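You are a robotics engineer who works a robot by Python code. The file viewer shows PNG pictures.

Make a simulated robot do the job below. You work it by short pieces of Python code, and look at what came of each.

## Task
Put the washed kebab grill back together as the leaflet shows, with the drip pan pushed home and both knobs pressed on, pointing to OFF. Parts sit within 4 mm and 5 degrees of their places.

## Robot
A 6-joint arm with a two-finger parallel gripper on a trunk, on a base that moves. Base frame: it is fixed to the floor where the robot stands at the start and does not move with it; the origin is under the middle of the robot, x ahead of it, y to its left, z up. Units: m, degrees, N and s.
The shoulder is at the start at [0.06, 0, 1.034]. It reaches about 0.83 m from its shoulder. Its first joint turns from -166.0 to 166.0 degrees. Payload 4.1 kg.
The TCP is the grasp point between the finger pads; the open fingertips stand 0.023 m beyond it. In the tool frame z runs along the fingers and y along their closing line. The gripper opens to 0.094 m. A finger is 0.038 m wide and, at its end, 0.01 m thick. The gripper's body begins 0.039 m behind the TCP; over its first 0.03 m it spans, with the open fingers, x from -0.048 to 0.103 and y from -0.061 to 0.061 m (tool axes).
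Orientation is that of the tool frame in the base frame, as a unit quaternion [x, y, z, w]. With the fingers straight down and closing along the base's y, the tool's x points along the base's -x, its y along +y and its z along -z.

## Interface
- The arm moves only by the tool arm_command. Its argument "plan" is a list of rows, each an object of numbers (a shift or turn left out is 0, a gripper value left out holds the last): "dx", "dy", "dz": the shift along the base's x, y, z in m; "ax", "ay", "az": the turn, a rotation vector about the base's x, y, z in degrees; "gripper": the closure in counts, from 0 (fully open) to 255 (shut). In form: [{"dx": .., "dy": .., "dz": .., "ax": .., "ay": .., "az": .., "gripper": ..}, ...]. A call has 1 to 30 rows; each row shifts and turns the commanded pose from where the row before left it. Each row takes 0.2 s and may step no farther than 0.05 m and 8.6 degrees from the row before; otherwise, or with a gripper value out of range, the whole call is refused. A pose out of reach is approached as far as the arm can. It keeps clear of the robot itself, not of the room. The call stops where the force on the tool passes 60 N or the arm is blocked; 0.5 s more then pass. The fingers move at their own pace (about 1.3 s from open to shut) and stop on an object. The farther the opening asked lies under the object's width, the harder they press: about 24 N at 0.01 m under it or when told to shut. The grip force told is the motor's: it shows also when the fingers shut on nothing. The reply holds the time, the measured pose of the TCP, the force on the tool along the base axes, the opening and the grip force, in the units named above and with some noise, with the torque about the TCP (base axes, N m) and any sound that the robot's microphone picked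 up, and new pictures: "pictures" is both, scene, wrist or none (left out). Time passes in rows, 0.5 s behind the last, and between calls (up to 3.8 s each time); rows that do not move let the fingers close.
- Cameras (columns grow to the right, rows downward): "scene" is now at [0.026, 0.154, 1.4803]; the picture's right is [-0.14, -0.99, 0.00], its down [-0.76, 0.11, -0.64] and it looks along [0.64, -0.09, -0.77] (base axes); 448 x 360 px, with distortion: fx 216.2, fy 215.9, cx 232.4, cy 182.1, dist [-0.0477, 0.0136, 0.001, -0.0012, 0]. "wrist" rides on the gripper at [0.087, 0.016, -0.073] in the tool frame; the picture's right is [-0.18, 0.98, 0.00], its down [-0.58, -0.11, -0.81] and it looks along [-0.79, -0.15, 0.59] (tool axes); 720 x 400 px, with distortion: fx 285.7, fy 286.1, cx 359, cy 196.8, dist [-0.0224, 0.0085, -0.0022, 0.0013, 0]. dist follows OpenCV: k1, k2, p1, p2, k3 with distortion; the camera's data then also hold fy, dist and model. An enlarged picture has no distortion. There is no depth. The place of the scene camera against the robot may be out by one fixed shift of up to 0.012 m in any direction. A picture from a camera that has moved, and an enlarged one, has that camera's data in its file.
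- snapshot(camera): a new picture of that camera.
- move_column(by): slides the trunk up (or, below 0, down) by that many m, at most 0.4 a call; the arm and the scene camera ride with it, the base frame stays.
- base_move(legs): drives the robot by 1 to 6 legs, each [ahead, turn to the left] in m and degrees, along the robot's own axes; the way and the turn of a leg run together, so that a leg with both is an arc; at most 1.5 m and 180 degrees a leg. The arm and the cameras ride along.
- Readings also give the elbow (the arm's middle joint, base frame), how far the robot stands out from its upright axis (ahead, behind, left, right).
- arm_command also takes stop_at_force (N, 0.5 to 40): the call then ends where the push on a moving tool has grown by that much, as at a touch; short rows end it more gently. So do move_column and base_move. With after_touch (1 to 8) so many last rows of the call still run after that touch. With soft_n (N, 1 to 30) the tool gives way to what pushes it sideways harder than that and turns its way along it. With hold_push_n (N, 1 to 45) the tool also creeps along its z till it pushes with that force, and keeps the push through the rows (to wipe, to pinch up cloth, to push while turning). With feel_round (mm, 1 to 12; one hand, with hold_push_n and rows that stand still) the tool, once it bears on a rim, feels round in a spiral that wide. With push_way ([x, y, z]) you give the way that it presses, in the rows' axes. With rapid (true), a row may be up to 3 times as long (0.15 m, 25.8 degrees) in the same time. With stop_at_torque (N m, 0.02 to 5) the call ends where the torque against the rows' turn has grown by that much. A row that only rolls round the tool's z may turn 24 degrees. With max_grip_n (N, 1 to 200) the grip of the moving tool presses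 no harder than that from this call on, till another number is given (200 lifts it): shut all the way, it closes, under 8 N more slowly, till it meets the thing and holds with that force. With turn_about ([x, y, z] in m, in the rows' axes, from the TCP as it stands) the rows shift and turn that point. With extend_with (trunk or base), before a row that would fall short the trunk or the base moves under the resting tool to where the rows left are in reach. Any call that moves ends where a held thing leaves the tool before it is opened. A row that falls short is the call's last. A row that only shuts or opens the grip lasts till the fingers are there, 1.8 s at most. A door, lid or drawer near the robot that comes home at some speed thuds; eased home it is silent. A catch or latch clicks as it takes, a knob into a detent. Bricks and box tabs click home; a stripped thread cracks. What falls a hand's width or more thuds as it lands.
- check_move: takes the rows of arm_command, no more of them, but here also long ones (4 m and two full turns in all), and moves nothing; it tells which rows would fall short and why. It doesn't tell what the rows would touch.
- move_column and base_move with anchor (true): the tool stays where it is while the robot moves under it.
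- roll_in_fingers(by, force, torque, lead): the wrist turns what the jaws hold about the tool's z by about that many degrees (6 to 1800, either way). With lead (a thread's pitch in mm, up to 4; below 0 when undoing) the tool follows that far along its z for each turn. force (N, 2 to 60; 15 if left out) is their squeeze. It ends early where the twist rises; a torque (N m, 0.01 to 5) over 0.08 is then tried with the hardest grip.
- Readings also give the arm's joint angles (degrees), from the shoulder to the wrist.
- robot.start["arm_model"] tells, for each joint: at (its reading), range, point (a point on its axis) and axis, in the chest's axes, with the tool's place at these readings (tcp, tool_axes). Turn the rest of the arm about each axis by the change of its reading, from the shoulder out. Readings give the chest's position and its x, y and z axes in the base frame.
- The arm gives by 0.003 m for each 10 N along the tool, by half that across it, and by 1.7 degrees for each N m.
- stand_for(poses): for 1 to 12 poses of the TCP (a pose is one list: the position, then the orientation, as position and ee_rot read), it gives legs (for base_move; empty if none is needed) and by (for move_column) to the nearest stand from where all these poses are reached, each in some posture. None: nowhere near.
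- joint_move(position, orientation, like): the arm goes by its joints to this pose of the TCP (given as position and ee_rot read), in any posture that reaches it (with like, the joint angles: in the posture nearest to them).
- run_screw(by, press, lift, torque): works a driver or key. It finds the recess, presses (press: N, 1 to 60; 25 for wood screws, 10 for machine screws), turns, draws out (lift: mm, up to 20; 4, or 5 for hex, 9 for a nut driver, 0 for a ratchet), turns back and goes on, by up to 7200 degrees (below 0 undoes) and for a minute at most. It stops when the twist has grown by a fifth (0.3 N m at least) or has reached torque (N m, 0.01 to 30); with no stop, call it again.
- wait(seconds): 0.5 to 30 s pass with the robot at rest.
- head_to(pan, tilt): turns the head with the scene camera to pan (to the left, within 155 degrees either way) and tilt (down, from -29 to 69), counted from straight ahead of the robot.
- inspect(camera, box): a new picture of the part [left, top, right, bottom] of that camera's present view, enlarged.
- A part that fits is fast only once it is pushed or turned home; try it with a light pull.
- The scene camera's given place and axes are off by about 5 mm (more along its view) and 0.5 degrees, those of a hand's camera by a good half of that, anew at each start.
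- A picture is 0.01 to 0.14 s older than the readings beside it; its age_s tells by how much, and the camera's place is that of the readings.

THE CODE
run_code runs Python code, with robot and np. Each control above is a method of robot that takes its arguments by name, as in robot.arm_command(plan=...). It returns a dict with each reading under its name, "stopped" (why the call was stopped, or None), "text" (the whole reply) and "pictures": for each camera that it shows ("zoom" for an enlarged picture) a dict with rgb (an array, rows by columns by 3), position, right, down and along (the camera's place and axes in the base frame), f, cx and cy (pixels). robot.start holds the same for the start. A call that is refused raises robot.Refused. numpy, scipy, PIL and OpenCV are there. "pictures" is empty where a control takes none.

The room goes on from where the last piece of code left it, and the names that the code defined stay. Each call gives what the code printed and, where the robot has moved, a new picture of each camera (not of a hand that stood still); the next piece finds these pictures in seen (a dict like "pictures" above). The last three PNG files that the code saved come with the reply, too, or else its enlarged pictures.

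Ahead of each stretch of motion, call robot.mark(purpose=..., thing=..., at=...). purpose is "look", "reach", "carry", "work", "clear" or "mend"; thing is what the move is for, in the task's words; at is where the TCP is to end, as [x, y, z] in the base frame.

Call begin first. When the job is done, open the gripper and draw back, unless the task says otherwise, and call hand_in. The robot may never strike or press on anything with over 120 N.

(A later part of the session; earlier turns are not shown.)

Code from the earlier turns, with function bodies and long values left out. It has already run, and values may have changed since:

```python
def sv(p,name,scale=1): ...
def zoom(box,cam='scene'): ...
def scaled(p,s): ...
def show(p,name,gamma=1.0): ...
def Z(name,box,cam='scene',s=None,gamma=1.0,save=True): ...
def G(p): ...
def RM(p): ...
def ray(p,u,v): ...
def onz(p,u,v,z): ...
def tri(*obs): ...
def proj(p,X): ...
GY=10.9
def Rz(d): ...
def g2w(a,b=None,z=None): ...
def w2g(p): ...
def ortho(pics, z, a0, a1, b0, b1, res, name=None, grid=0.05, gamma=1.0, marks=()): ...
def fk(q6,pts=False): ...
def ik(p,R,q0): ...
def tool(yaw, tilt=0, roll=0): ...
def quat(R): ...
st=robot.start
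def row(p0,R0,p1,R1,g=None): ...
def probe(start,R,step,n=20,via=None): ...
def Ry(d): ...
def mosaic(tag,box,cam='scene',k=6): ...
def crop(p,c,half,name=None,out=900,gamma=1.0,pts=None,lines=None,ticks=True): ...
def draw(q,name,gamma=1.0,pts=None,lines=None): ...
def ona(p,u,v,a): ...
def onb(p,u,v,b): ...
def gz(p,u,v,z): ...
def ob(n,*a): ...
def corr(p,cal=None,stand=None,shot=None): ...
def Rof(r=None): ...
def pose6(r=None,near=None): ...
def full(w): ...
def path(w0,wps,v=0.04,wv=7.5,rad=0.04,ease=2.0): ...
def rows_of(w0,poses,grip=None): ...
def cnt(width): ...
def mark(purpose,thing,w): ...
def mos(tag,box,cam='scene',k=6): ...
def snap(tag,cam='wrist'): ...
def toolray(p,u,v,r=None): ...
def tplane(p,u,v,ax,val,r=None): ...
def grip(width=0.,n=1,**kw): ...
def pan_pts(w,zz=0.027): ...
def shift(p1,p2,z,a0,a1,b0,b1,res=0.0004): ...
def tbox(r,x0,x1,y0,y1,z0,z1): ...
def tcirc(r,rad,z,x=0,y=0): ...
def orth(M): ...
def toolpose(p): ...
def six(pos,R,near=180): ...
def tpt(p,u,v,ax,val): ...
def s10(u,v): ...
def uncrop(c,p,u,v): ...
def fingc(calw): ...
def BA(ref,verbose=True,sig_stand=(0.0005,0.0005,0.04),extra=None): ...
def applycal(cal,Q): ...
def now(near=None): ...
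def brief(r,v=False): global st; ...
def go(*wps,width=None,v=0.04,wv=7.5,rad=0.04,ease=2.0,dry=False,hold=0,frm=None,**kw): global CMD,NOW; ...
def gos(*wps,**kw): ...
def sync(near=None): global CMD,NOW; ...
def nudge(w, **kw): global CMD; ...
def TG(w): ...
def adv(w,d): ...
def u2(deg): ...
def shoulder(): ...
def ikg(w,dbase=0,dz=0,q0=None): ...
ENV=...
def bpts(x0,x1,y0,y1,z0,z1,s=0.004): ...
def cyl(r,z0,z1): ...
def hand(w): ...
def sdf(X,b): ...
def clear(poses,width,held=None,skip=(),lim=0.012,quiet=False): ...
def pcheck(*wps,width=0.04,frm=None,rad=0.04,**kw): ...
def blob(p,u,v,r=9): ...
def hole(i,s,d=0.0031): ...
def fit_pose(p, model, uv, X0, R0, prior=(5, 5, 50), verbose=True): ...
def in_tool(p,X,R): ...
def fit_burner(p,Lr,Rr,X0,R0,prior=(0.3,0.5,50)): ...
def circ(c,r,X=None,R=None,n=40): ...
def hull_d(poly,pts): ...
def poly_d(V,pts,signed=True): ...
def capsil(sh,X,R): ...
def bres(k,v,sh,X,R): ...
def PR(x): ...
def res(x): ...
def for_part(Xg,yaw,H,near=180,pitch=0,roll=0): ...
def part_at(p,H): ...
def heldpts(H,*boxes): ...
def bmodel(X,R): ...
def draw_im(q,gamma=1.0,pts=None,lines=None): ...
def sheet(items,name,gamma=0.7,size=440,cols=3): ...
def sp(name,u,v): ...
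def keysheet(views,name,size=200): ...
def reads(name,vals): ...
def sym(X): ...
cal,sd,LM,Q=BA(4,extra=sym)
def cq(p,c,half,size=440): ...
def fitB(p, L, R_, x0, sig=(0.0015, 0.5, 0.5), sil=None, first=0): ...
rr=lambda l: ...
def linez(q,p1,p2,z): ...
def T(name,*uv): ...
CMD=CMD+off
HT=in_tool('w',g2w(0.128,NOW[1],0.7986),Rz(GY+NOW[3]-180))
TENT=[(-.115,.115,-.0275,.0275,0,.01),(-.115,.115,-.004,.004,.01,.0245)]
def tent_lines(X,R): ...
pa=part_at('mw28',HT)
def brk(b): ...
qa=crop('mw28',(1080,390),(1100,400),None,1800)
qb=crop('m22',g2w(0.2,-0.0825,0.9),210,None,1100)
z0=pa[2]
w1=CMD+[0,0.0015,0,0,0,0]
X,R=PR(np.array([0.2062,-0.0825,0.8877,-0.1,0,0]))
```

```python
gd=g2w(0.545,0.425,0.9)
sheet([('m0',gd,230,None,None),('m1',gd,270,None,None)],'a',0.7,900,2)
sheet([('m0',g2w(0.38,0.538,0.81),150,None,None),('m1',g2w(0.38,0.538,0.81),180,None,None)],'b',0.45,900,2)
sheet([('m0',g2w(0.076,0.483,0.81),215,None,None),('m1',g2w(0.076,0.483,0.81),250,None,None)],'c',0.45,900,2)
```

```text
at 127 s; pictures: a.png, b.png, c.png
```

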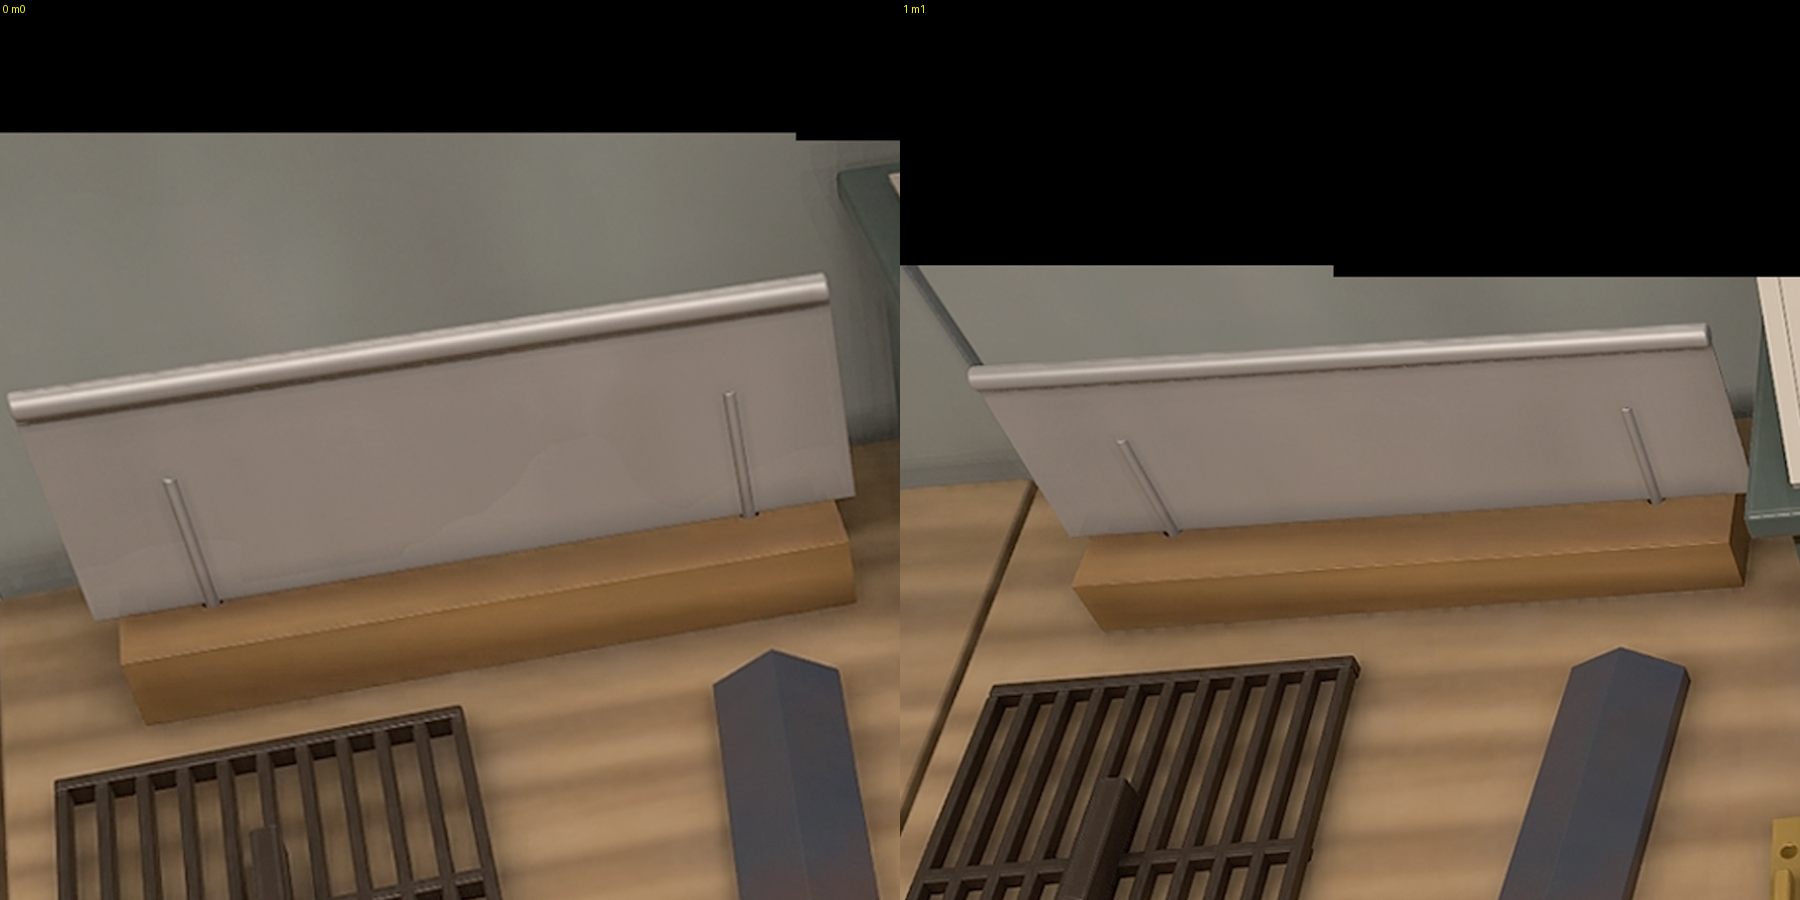

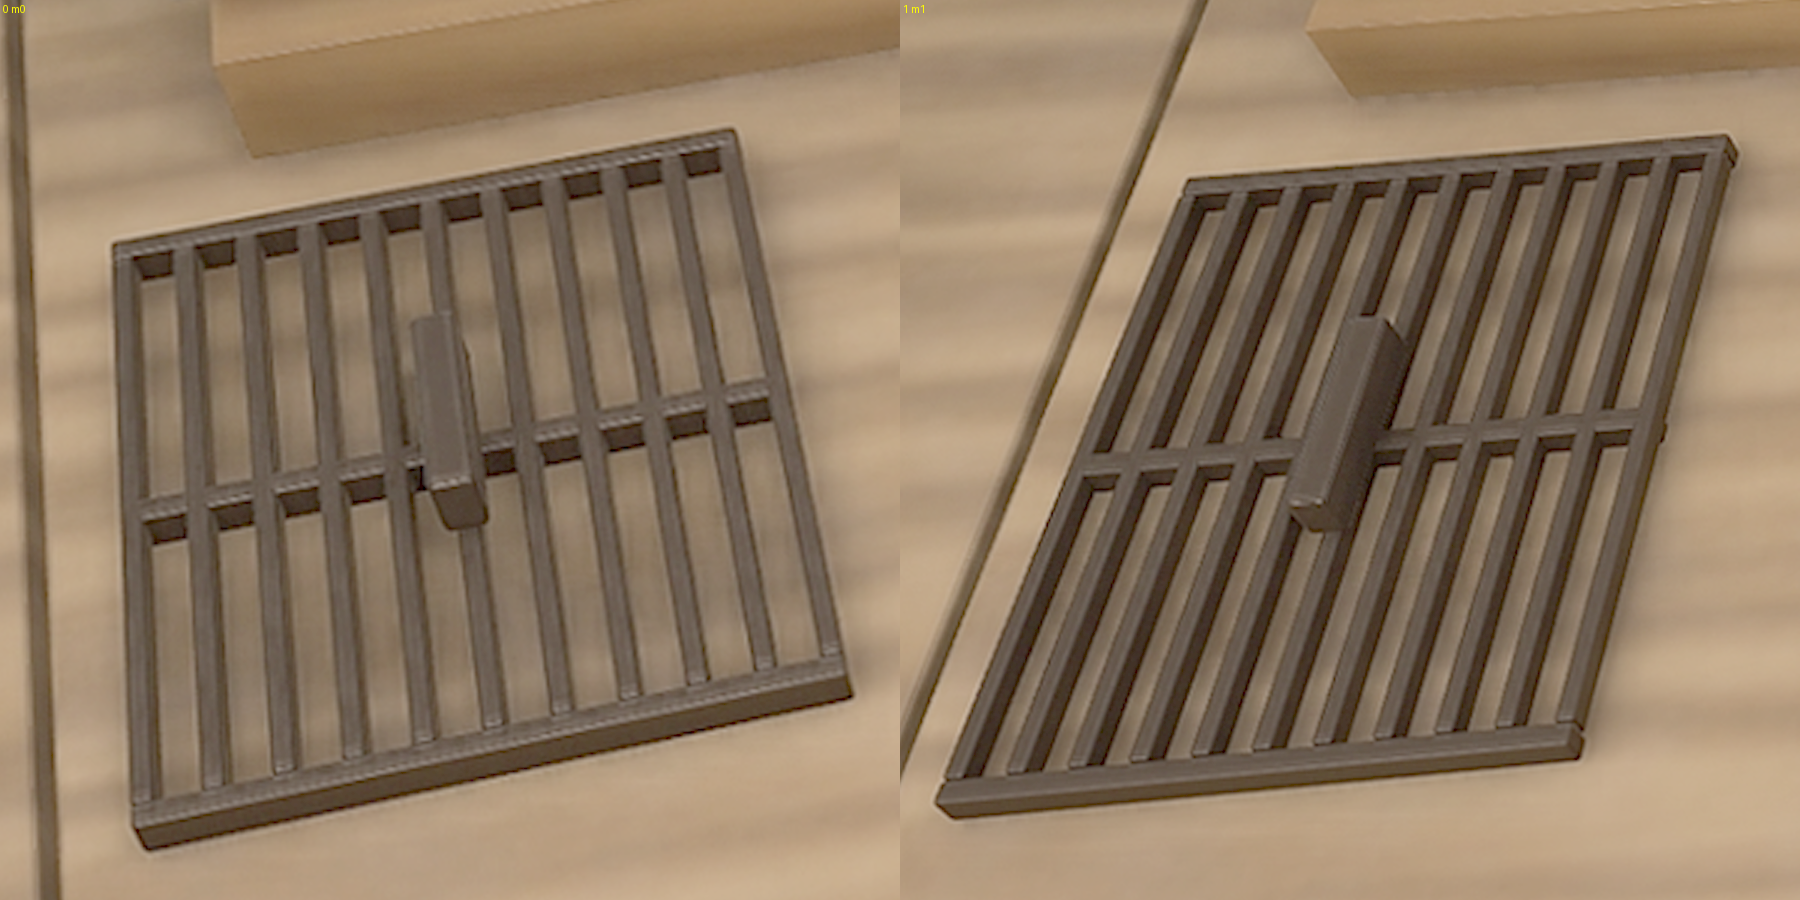

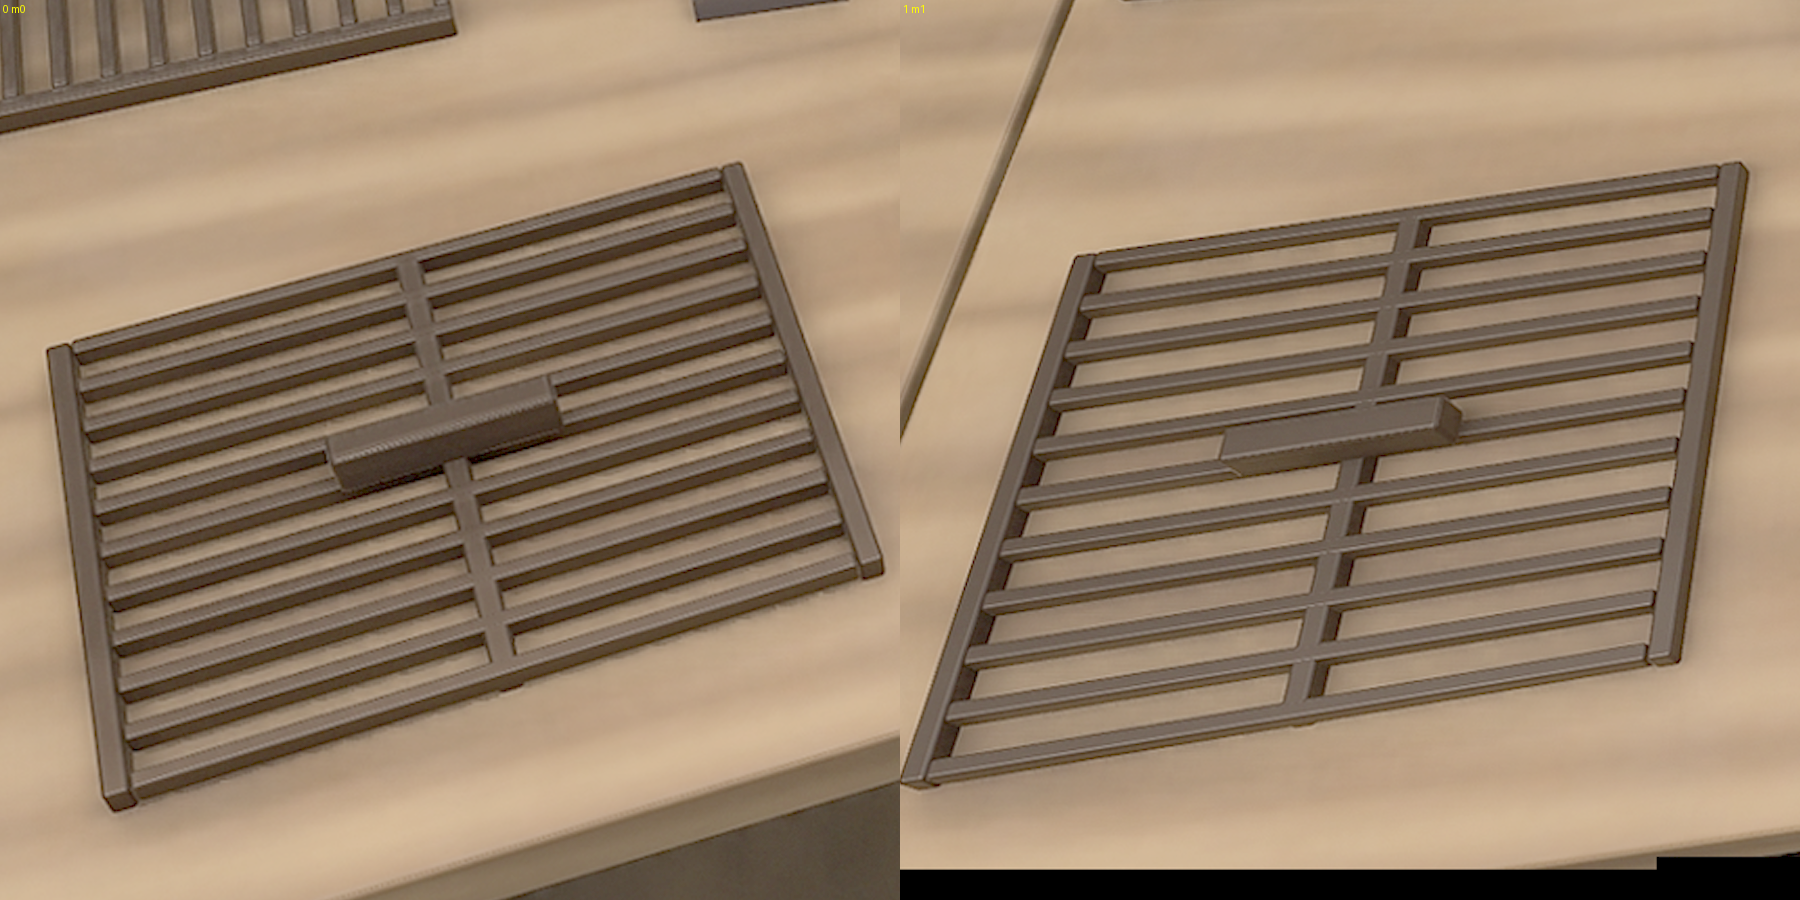

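```python
for n,uv in dict(rodLtop=[(169,481),(1122,442)],rodRtop=[(729,394),(1627,409)],rodLbase=[(212,603),(1173,533)],rodRbase=[(749,514),(1657,500)],tubeL=[(12,408),(972,378)],tubeR=[(826,289),(1707,335)],plateBL=[(94,620),(1071,536)],plateBR=[(854,496),(1751,491)],blockFL=[(121,665),(1073,587)],blockFR=[(848,542),(1729,542)],tentBr=[(772,650),(1620,648)]).items(): print(n,*T('a',*uv))
for n,uv in dict(BL=[(113,243),(1186,182)],BR=[(734,129),(1728,135)],FL=[(133,825),(936,802)],FR=[(845,670),(1574,741)],hB=[(430,316),(1368,317)],hF=[(451,486),(1307,504)]).items(): print('grB',n,*T('b',*uv))
for n,uv in dict(BL=[(48,350),(1077,257)],BR=[(740,163),(1741,163)],FL=[(104,796),(901,779)],FR=[(880,557),(1675,656)],hL=[(329,450),(1224,444)],hR=[(551,387),(1438,413)]).items(): print('grA',n,*T('c',*uv))
print('tentA',gz('m0',432,488,.7986),gz('m0',504,478,.7986),gz('m1',530,498,.7986),gz('m1',608,497,.7986))
snap('s','scene'); crop('s',g2w(0.02,0.6,0.3),60,'a',900,0.5,lines=[[g2w(0.005,0.59,0),g2w(0.005,0.59,0.77)]])
```

```text
rodLtop [0.5773 0.5414 0.8891] [0.1 0.1]
rodRtop [0.5704 0.3014 0.8886] [0.1 0.1]
rodLbase [0.573  0.5415 0.8304] [0.2 0.2]
rodRbase [0.566  0.3016 0.83  ] [0. 0.]
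tubeL [0.5815 0.5907 0.9312] [0.7 0.7]
tubeR [0.5705 0.2525 0.9301] [0.6 0.6]
plateBL [0.5773 0.5917 0.8302] [0.1 0.1]
plateBR [0.563  0.253  0.8322] [0.9 0.9]
blockFL [0.5424 0.5827 0.8286] [0. 0.]
blockFR [0.5317 0.2633 0.8288] [0.2 0.2]
tentBr [0.4717 0.3129 0.8227] [0.4 0.4]
grB BL [0.4986 0.6185 0.8085] [0.1 0.1]
grB BR [0.4984 0.4489 0.8063] [0.4 0.4]
grB FL [0.2724 0.6237 0.8066] [0.4 0.4]
grB FR [0.2709 0.4529 0.8048] [0.2 0.2]
grB hB [0.42   0.5361 0.8235] [0.6 0.6]
grB hF [0.351  0.5371 0.8227] [0.4 0.4]
grA BL [0.1607 0.5998 0.806 ] [0.4 0.4]
grA BR [0.1664 0.3706 0.8066] [0.1 0.1]
grA FL [-0.0089  0.5952  0.8065] [0.6 0.6]
grA FR [-0.0027  0.3657  0.8046] [0.7 0.7]
grA hL [0.0778 0.5169 0.8236] [0.3 0.3]
grA hR [0.0785 0.4485 0.825 ] [0.2 0.2]
tentA [0.2472 0.3697 0.7986] [0.24   0.3153 0.7986] [0.2468 0.3692 0.7986] [0.2404 0.3146 0.7986]
at 127 s; pictures: a.png
```

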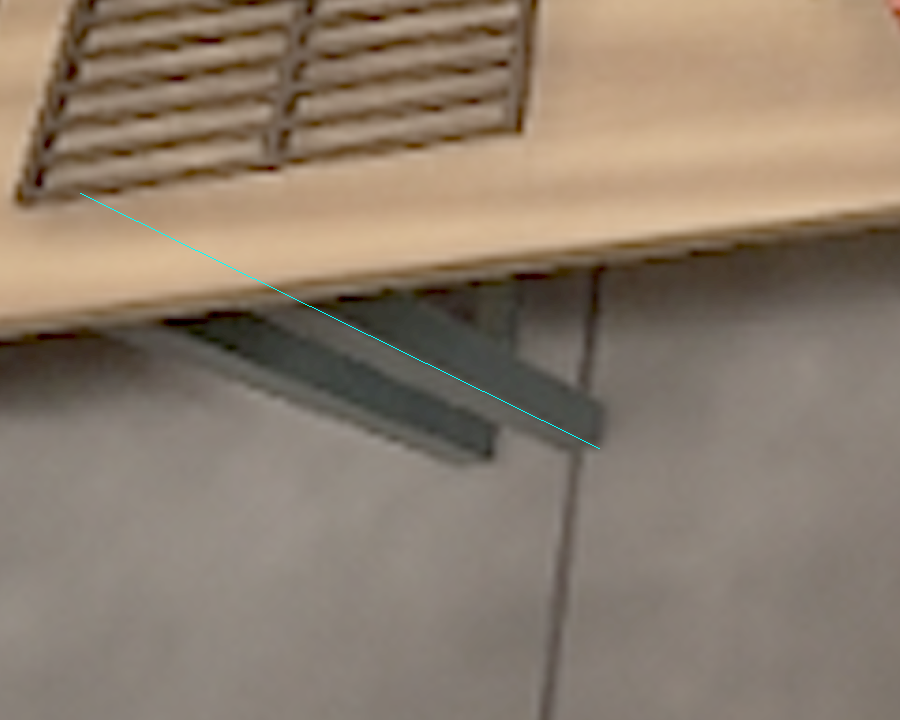

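```python
ENV.update(grateA=(-0.009,0.167,0.365,0.60,0.8,0.808),grateAh=(0.072,0.085,0.448,0.518,0.8,0.824),grateB=(0.27,0.5,0.448,0.624,0.8,0.808),grateBh=(0.35,0.421,0.53,0.543,0.8,0.824),guard=(0.562,0.588,0.25,0.593,0.8,0.937),holder=(0.53,0.61,0.262,0.584,0.8,0.83),tentA=(0.24,0.475,0.285,0.37,0.8,0.81))
TA=np.array([0.3577,0.3274,0.8231,172.7,0,0])
mark('reach','heat tent',TA)
x,y,h=st['robot x, y, heading']; c=w2g(st['chest position']); print(c)
r_=0.04
brief(robot.base_move(legs=[[0,89.7],[0.268-c[1]-r_,0],[r_*np.pi/2,-90]])); print(sync(180),w2g(st['chest position']),st['chest axes'][0])
```

```text
[-0.3138 -0.1188  1.1442]
t 137.1 | F [0.6, -0.5, 0.5] T [0.03, -0.01, 0.01] open 0.0716 grip 0.1 | base [-0.2658  0.2717] h 0.3 z 1.1433 q [-5.9, 27.5, 106.1, 0.1, 46.6, 10.5]
   >> stops so far: 1, the hardest at 68 N
[  0.2371   0.3185   1.0214 175.6837   0.1819   0.0359] [-0.2647  0.2689  1.1433] [0.9811, 0.1937, -0.0002]
at 137 s; pictures: scene, wrist
```

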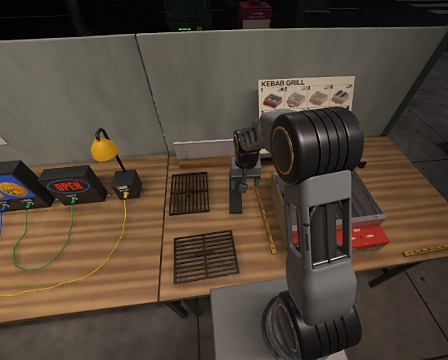

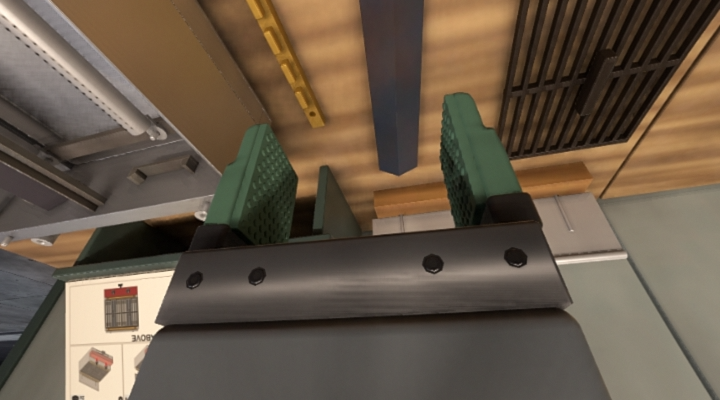

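```python
mos('mw30',[0,0,720,270],'wrist',4); mos('m23',[160,130,300,290])
brief(robot.base_move(legs=[[0.054,-0.2]])); print(sync(180),w2g(st['chest position']))
wp=[TA+[0,0,0.13,0,0,0],TA+[0,0,0.07,0,0,0]]
pcheck(*wp,TA,width=0.072)
gos(*wp,v=0.035)
mos('mw31',[150,0,650,260],'wrist',3)
X,R=PR(np.r_[TA[:2],0.7986,-7.3,0,0]); draw('mw31','a',0.7,lines=tent_lines(X,R))
```

```text
t 138.1 | F [0.0, 0.0, -0.2] T [-0.01, -0.01, 0.0] open 0.0716 grip 0.1 | base [-0.2099  0.2686] h 0.0 z 1.1441 q [-5.9, 27.5, 106.1, 0.0, 46.6, 10.5]
   >> stops so far: 1, the hardest at 68 N
[  0.2905   0.3179   1.0212 175.5637   0.1958  -0.0102] [-0.2115  0.2687  1.1441]
clearance mm: [('finger', 'tentA', np.float64(-3.4), [0.358, 0.327, 0.823]), ('finger', 'table', np.float64(1.5), [0.358, 0.327, 0.823])]
7 rows; every row is in reach
t 139.9 | F [0.1, 0.0, -0.2] T [0.03, -0.02, 0.0] open 0.0716 grip 0.1 | base [-0.2099  0.2686] h -0.1 z 1.145 q [-6.3, 52.2, 88.2, -0.3, 39.5, 13.8]
   >> stops so far: 1, the hardest at 68 N
   at [  0.3573   0.3277   0.8933 172.8554  -0.151    0.2066] err mm [-0.4  0.3  0.2]
at 140 s; pictures: scene, wrist, a.png
```

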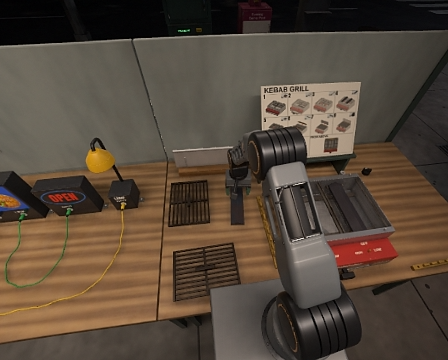

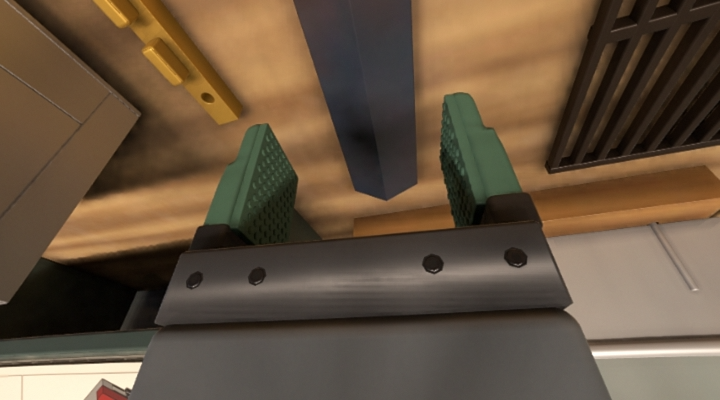

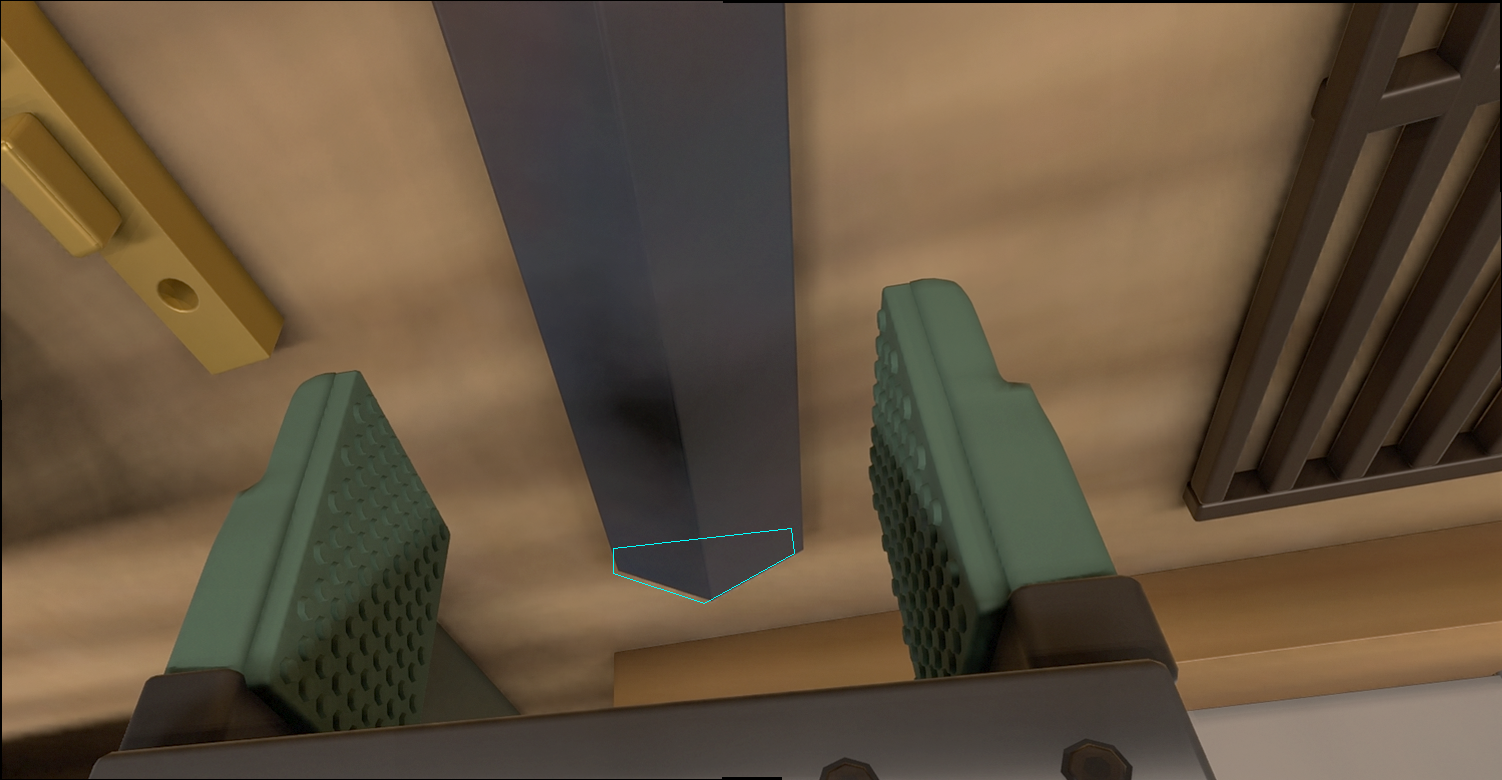

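```python
pts=[gz('mw31',617,569,.8083),gz('mw31',710,600,.823),gz('mw31',803,549,.8083)]; print(pts,linez('mw31',(432,3),(617,569),.8083),linez('mw31',(785,3),(803,549),.8083))
e=np.mean(pts,0)-0.115*u2(-7.3); print(e)
TA=np.array([e[0],e[1],0.8232,172.7,0,0])
CMD[:3]=NOW[:3]
go(TA+[0,0,0.02,0,0,0],v=0.025,ease=1); go(TA,v=0.005,ease=0,stop_at_force=4)
grip(0.); mos('mw32',[0,0,720,260],'wrist',3); mos('m24',[200,130,280,240])
print(now(),linez('mw32',(0,0),(1,1),.8)[2])
show(crop('mw32',(1080,390),(1100,400),None,1600),'a',0.6); crop('m24',g2w(0.31,0.333,0.84),150,'b',900,0.6,lines=tent_lines(X,R))
```

```text
[array([0.4667, 0.2873, 0.8083]), array([0.4707, 0.3146, 0.823 ]), array([0.474 , 0.3427, 0.8083])] (array([0.315 , 0.3067, 0.8083]), array([0.4667, 0.2873, 0.8083]), -7.3) (array([0.3324, 0.3609, 0.8083]), array([0.474 , 0.3427, 0.8083]), -7.31)
[0.3564 0.3295 0.8132]
t 141.1 | F [0.0, 0.4, 0.4] T [-0.01, -0.01, 0.0] open 0.0716 grip 0.0 | base [-0.2099  0.2686] h -0.1 z 1.145 q [-6.5, 59.1, 85.6, -0.3, 35.3, 14.0]
   >> stops so far: 1, the hardest at 68 N
   at [  0.3577   0.3291   0.8417 172.9461  -0.2371   0.2246] err mm [ 1.3 -0.4 -1.5]
t 142.4 | F [-0.6, -0.2, 0.1] T [0.01, -0.01, 0.0] open 0.0716 grip 0.0 | base [-0.2099  0.2686] h -0.1 z 1.1449 q [-6.5, 61.8, 84.1, -0.3, 33.9, 14.0]
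   >> stops so far: 1, the hardest at 68 N
   at [  0.3575   0.3273   0.8232 172.9479  -0.2557   0.1235] err mm [ 1.1 -2.2  0. ]
t 143.6 | F [0.0, 0.1, -0.4] T [-0.01, 0.14, 0.03] open 0.0558 grip 23.6 | base [-0.2099  0.2686] h -0.1 z 1.1449 q [-6.5, 61.8, 84.1, -0.3, 33.9, 14.0]
   >> mean force: [-0.25, -0.15, 0.16]
   >> stops so far: 1, the hardest at 68 N
[  0.3575   0.3273   0.8232 172.952   -0.2646   0.1049] -11.29
at 144 s; pictures: scene, wrist, a.png, b.png
```

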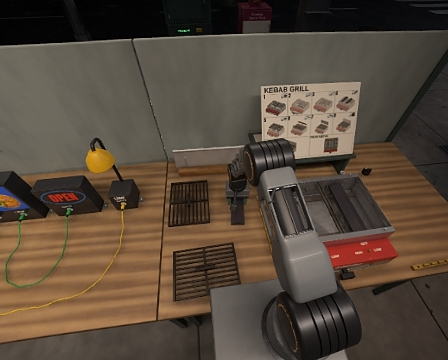

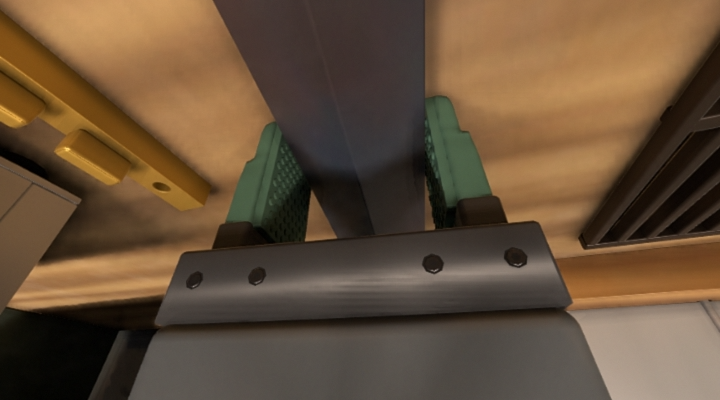

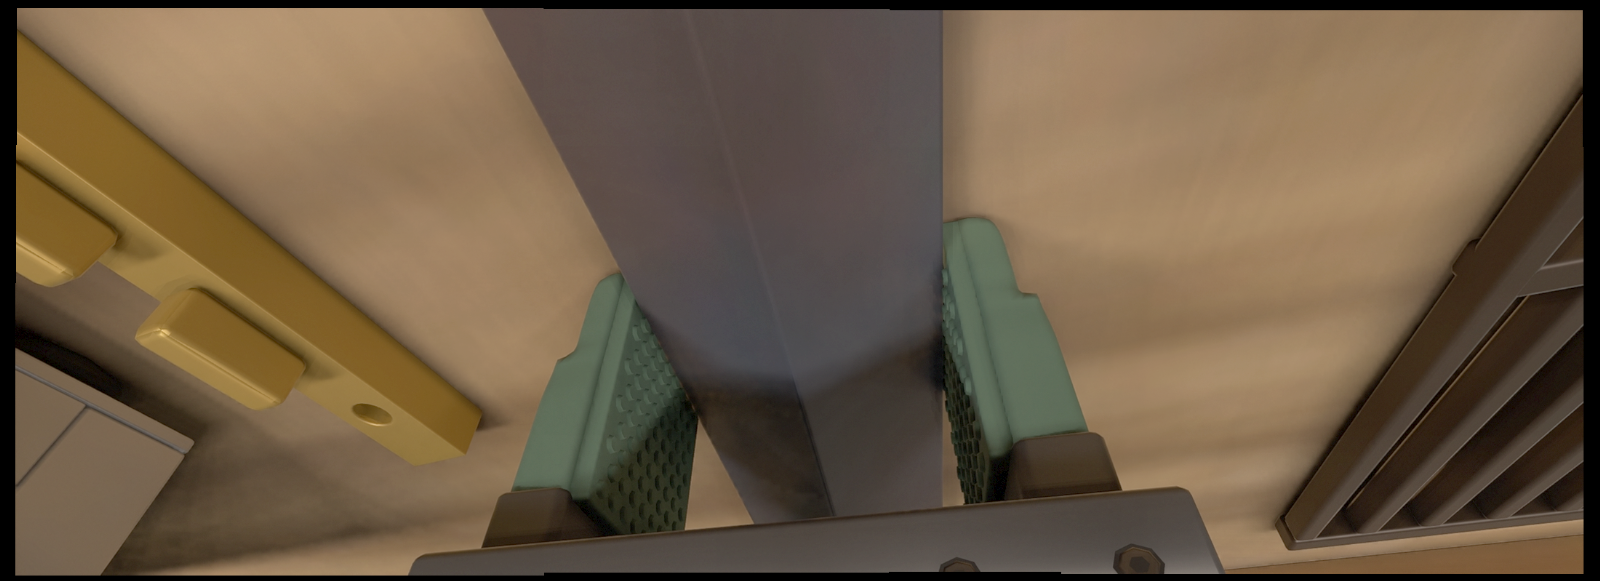

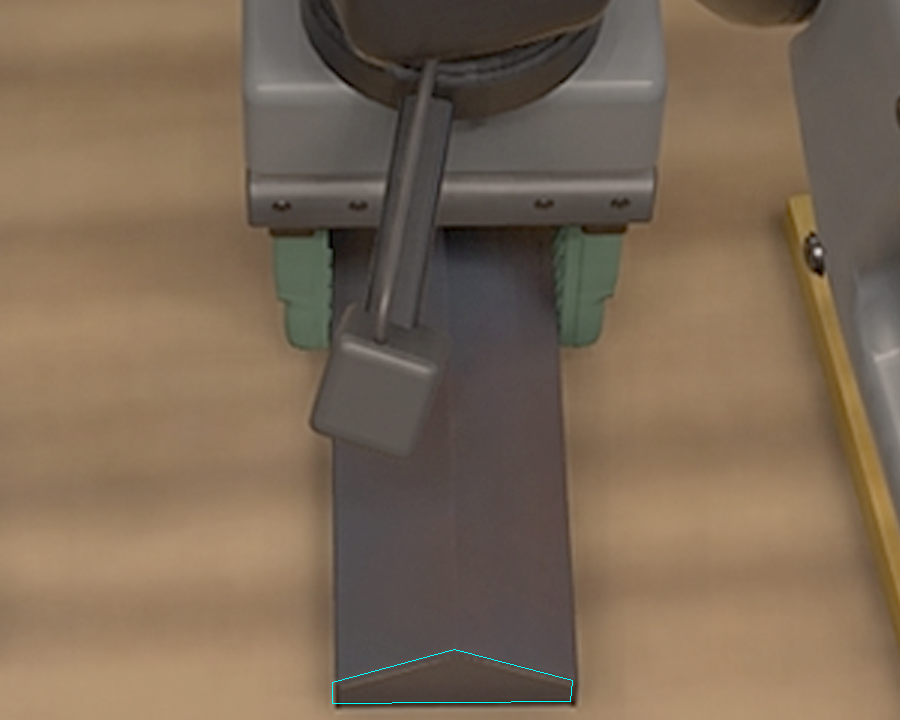

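```python
qb=crop('m24',g2w(0.31,0.333,0.84),150,None,900)
f=(gz(qb,315,349,0.801)+gz(qb,582,347,0.801))/2; n=gz(qb,456,705,0.7986); print(f,n,'centre ahead of tcp',(n-f)@u2(-7.1)+0.115-0.0185)
off=(n-f)@u2(-7.1)+0.115-0.0185
sync(180); snap('w')
HT=in_tool('w',g2w(np.r_[NOW[:2]+np.clip(off,-0.002,0.001)*u2(-7.1)[:2],0.7986]),Rz(GY+NOW[3]-180)); print(HT[0])
SEAT=for_part((0.2062,0.0775,0.8877),-0.1,HT); print(SEAT)
mark('carry','heat tent',SEAT); ENV.pop('tentA')
wp=[CMD+[-0.005,0,0.05,0,0,0],np.r_[0.27,0.31,0.99,176,0,0],SEAT+[0,0,0.083,0,0,0],SEAT+[0,0,0.054,0,0,0]]
pcheck(*wp,width=0.055,held=heldpts(HT,*TENT),rad=0.025)
gos(*wp,v=0.035,rad=0.025,hold=2)
mos('mw33',[0,0,720,270],'wrist',3); mos('m25',[260,160,400,280])
pa=part_at('mw33',HT); print(pa); X,R=PR(pa)
qa=crop('mw33',(1080,400),(1100,420),'a',1800,0.7,pts=list(LM.values()),lines=brk(-0.0825)); crop('m25',g2w(0.18,0.04,0.95),260,'b',1000,0.6,lines=tent_lines(X,R),pts=list(LM.values()))
```

```text
[0.3391 0.3278 0.801 ] [0.2429 0.3411 0.7986] centre ahead of tcp -0.000661269053830623
[0.0008 0.     0.0246]
[  0.2069   0.0775   0.9123 179.9     -0.2646   0.1049]
clearance mm: [('held', 'table', np.float64(7.8), [0.357, 0.327, 0.831]), ('held', 'frontwall', np.float64(9.0), [0.207, 0.077, 0.966]), ('held', 'backwall', np.float64(9.0), [0.207, 0.077, 0.966]), ('finger', 'table', np.float64(9.3), [0.357, 0.327, 0.831])]
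17 rows; every row is in reach
t 147.1 | F [-0.4, 0.6, -2.6] T [0.02, -0.03, 0.01] open 0.0558 grip 23.9 | base [-0.2099  0.2686] h -0.1 z 1.1449 q [28.3, 28.8, 116.4, -0.3, 34.7, -27.4]
   >> mean force: [-0.15, -0.3, -2.44]
   >> stops so far: 1, the hardest at 68 N
   at [  0.2048   0.0776   0.967  179.4795   0.0539   0.1788] err mm [-2.1  0.1  0.6]
[ 0.204   0.0776  0.9423 -0.5208  0.3185 -0.0739]
at 147 s; pictures: scene, wrist, a.png, b.png
```

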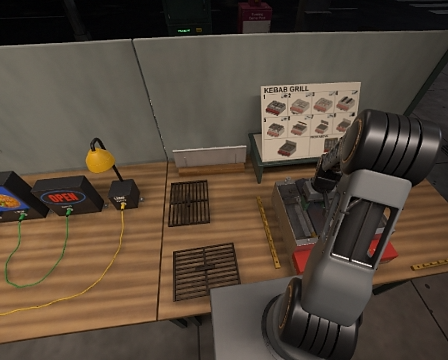

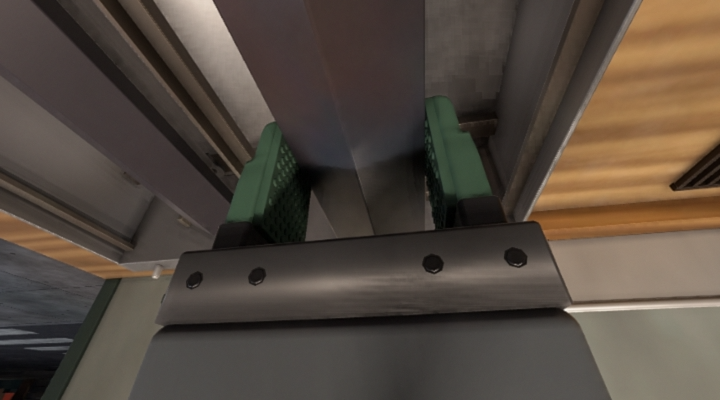

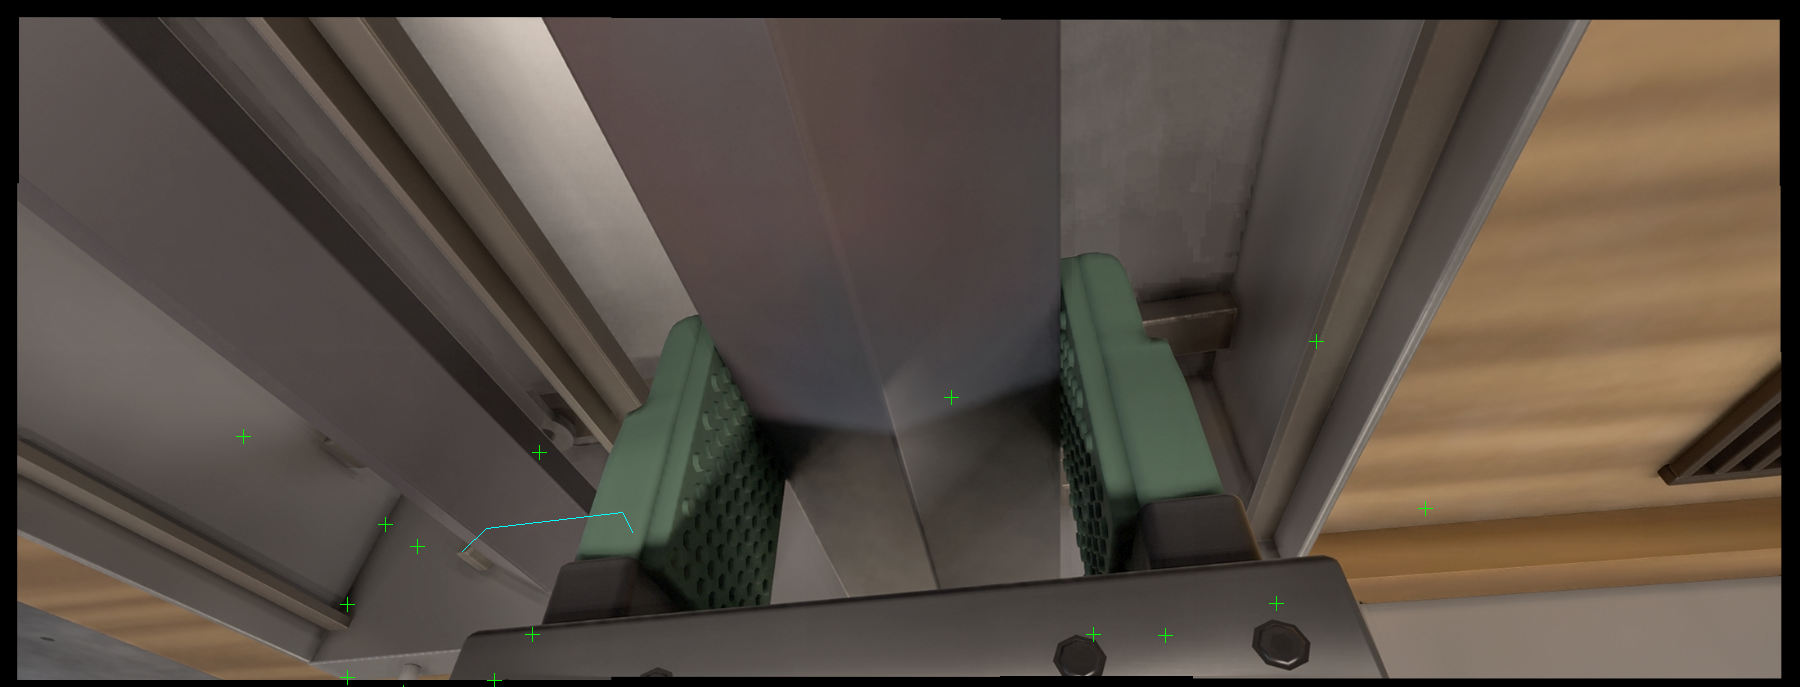

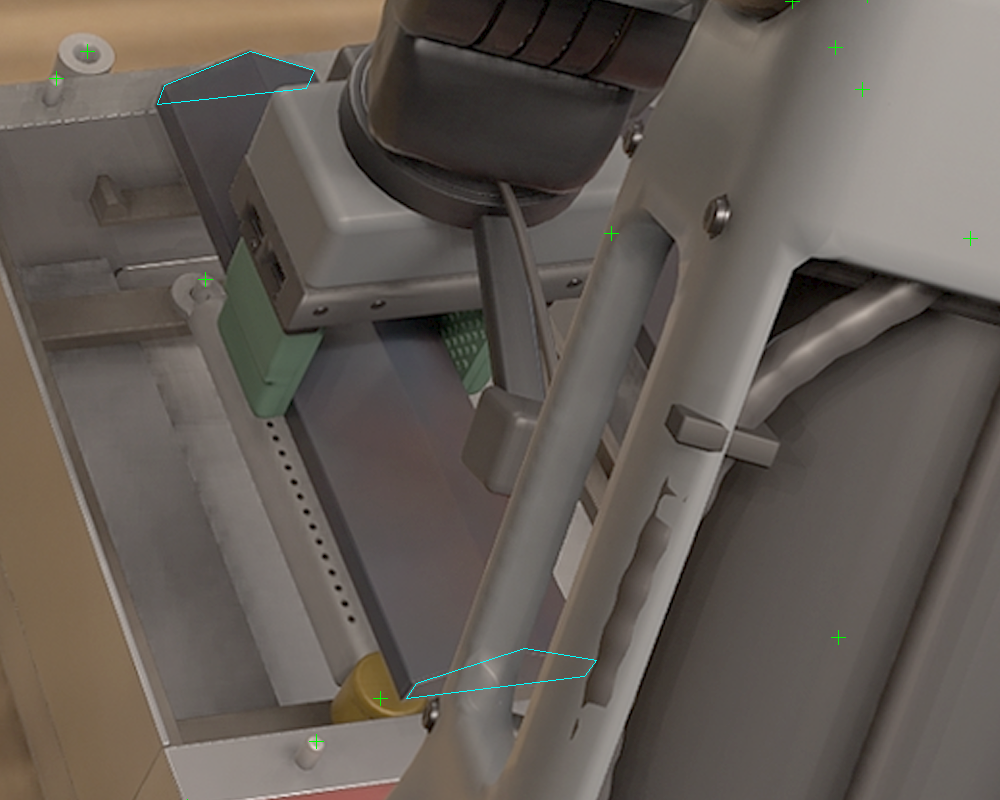

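```python
w1=CMD+[0.0017,-0.0003,-0.004,0.6,0,0]
go(w1,w1+[0,0,-0.054,0,0,0],v=0.005,rad=0.002,ease=0,stop_at_force=4)
snap('w'); pa=part_at('w',HT); print(pa)
mos('m26',[260,160,400,280]); X,R=PR(np.array([0.2062,0.0775,0.8877,-0.1,0,0]))
crop('m26',g2w(0.2,0.07,0.9),220,'b',1000,0.6,lines=tent_lines(X,R))
```

```text
t 148.3 | F [0.6, -0.3, -1.4] T [-0.01, -0.01, -0.02] open 0.0558 grip 23.7 | base [-0.2099  0.2686] h -0.1 z 1.1449 q [28.2, 30.1, 115.8, -0.3, 34.1, -27.8]
   >> stops so far: 1, the hardest at 68 N
   >> stopped in row 3: the force on the tool changed by as much as was asked; the commanded pose now lies on the row's line, as far along as the tool got
   at [  0.2076   0.0787   0.9605 179.9101  -0.0198   0.1617] err mm [-0.9  1.5 52.1]
[ 0.2069  0.0787  0.9358 -0.0902  0.2448 -0.0568]
at 148 s; pictures: scene, wrist, b.png
```

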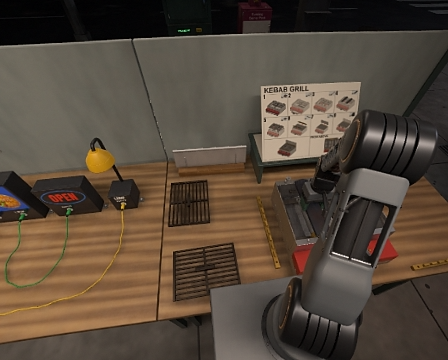

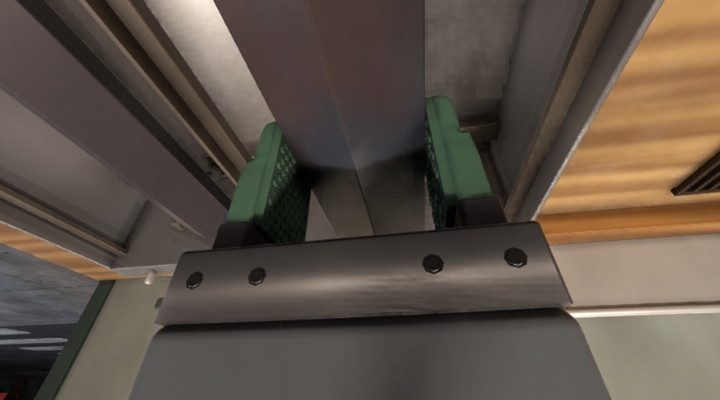

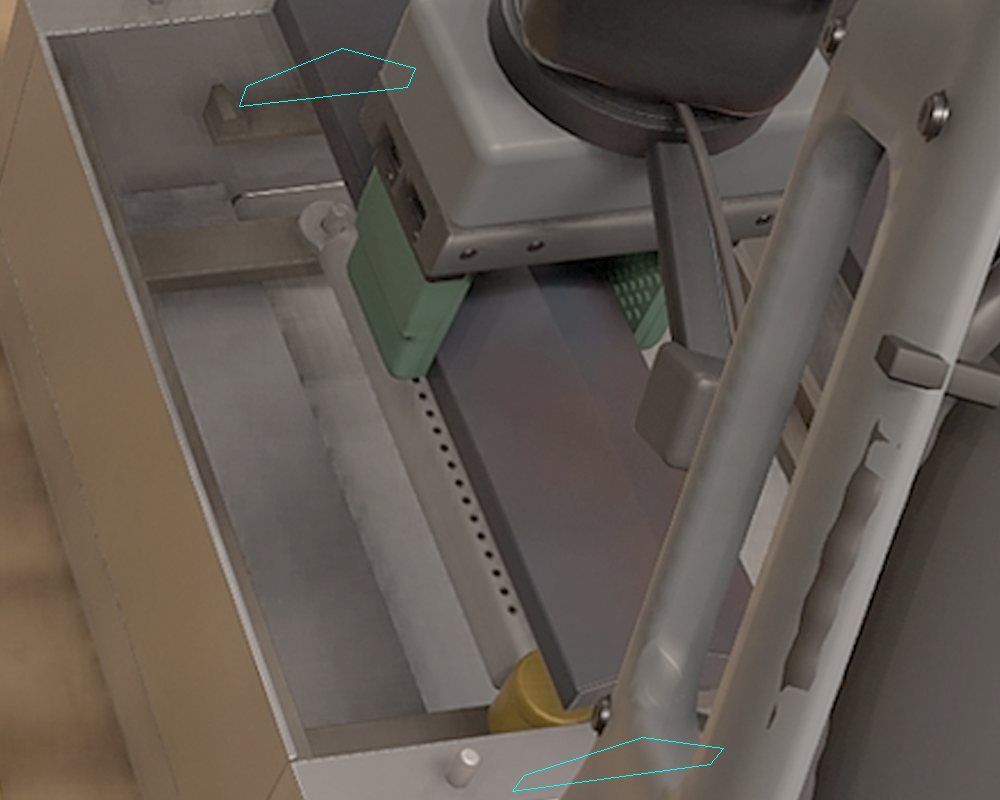

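```python
X,R=PR(pa)
sheet([('m26',X+R@[0.115,0.015,0.005],55,None,None),('m26',X+R@[-0.115,0.02,0.0],55,None,None)],'a',0.55,800,2)
```

```text
at 148 s; pictures: a.png
```

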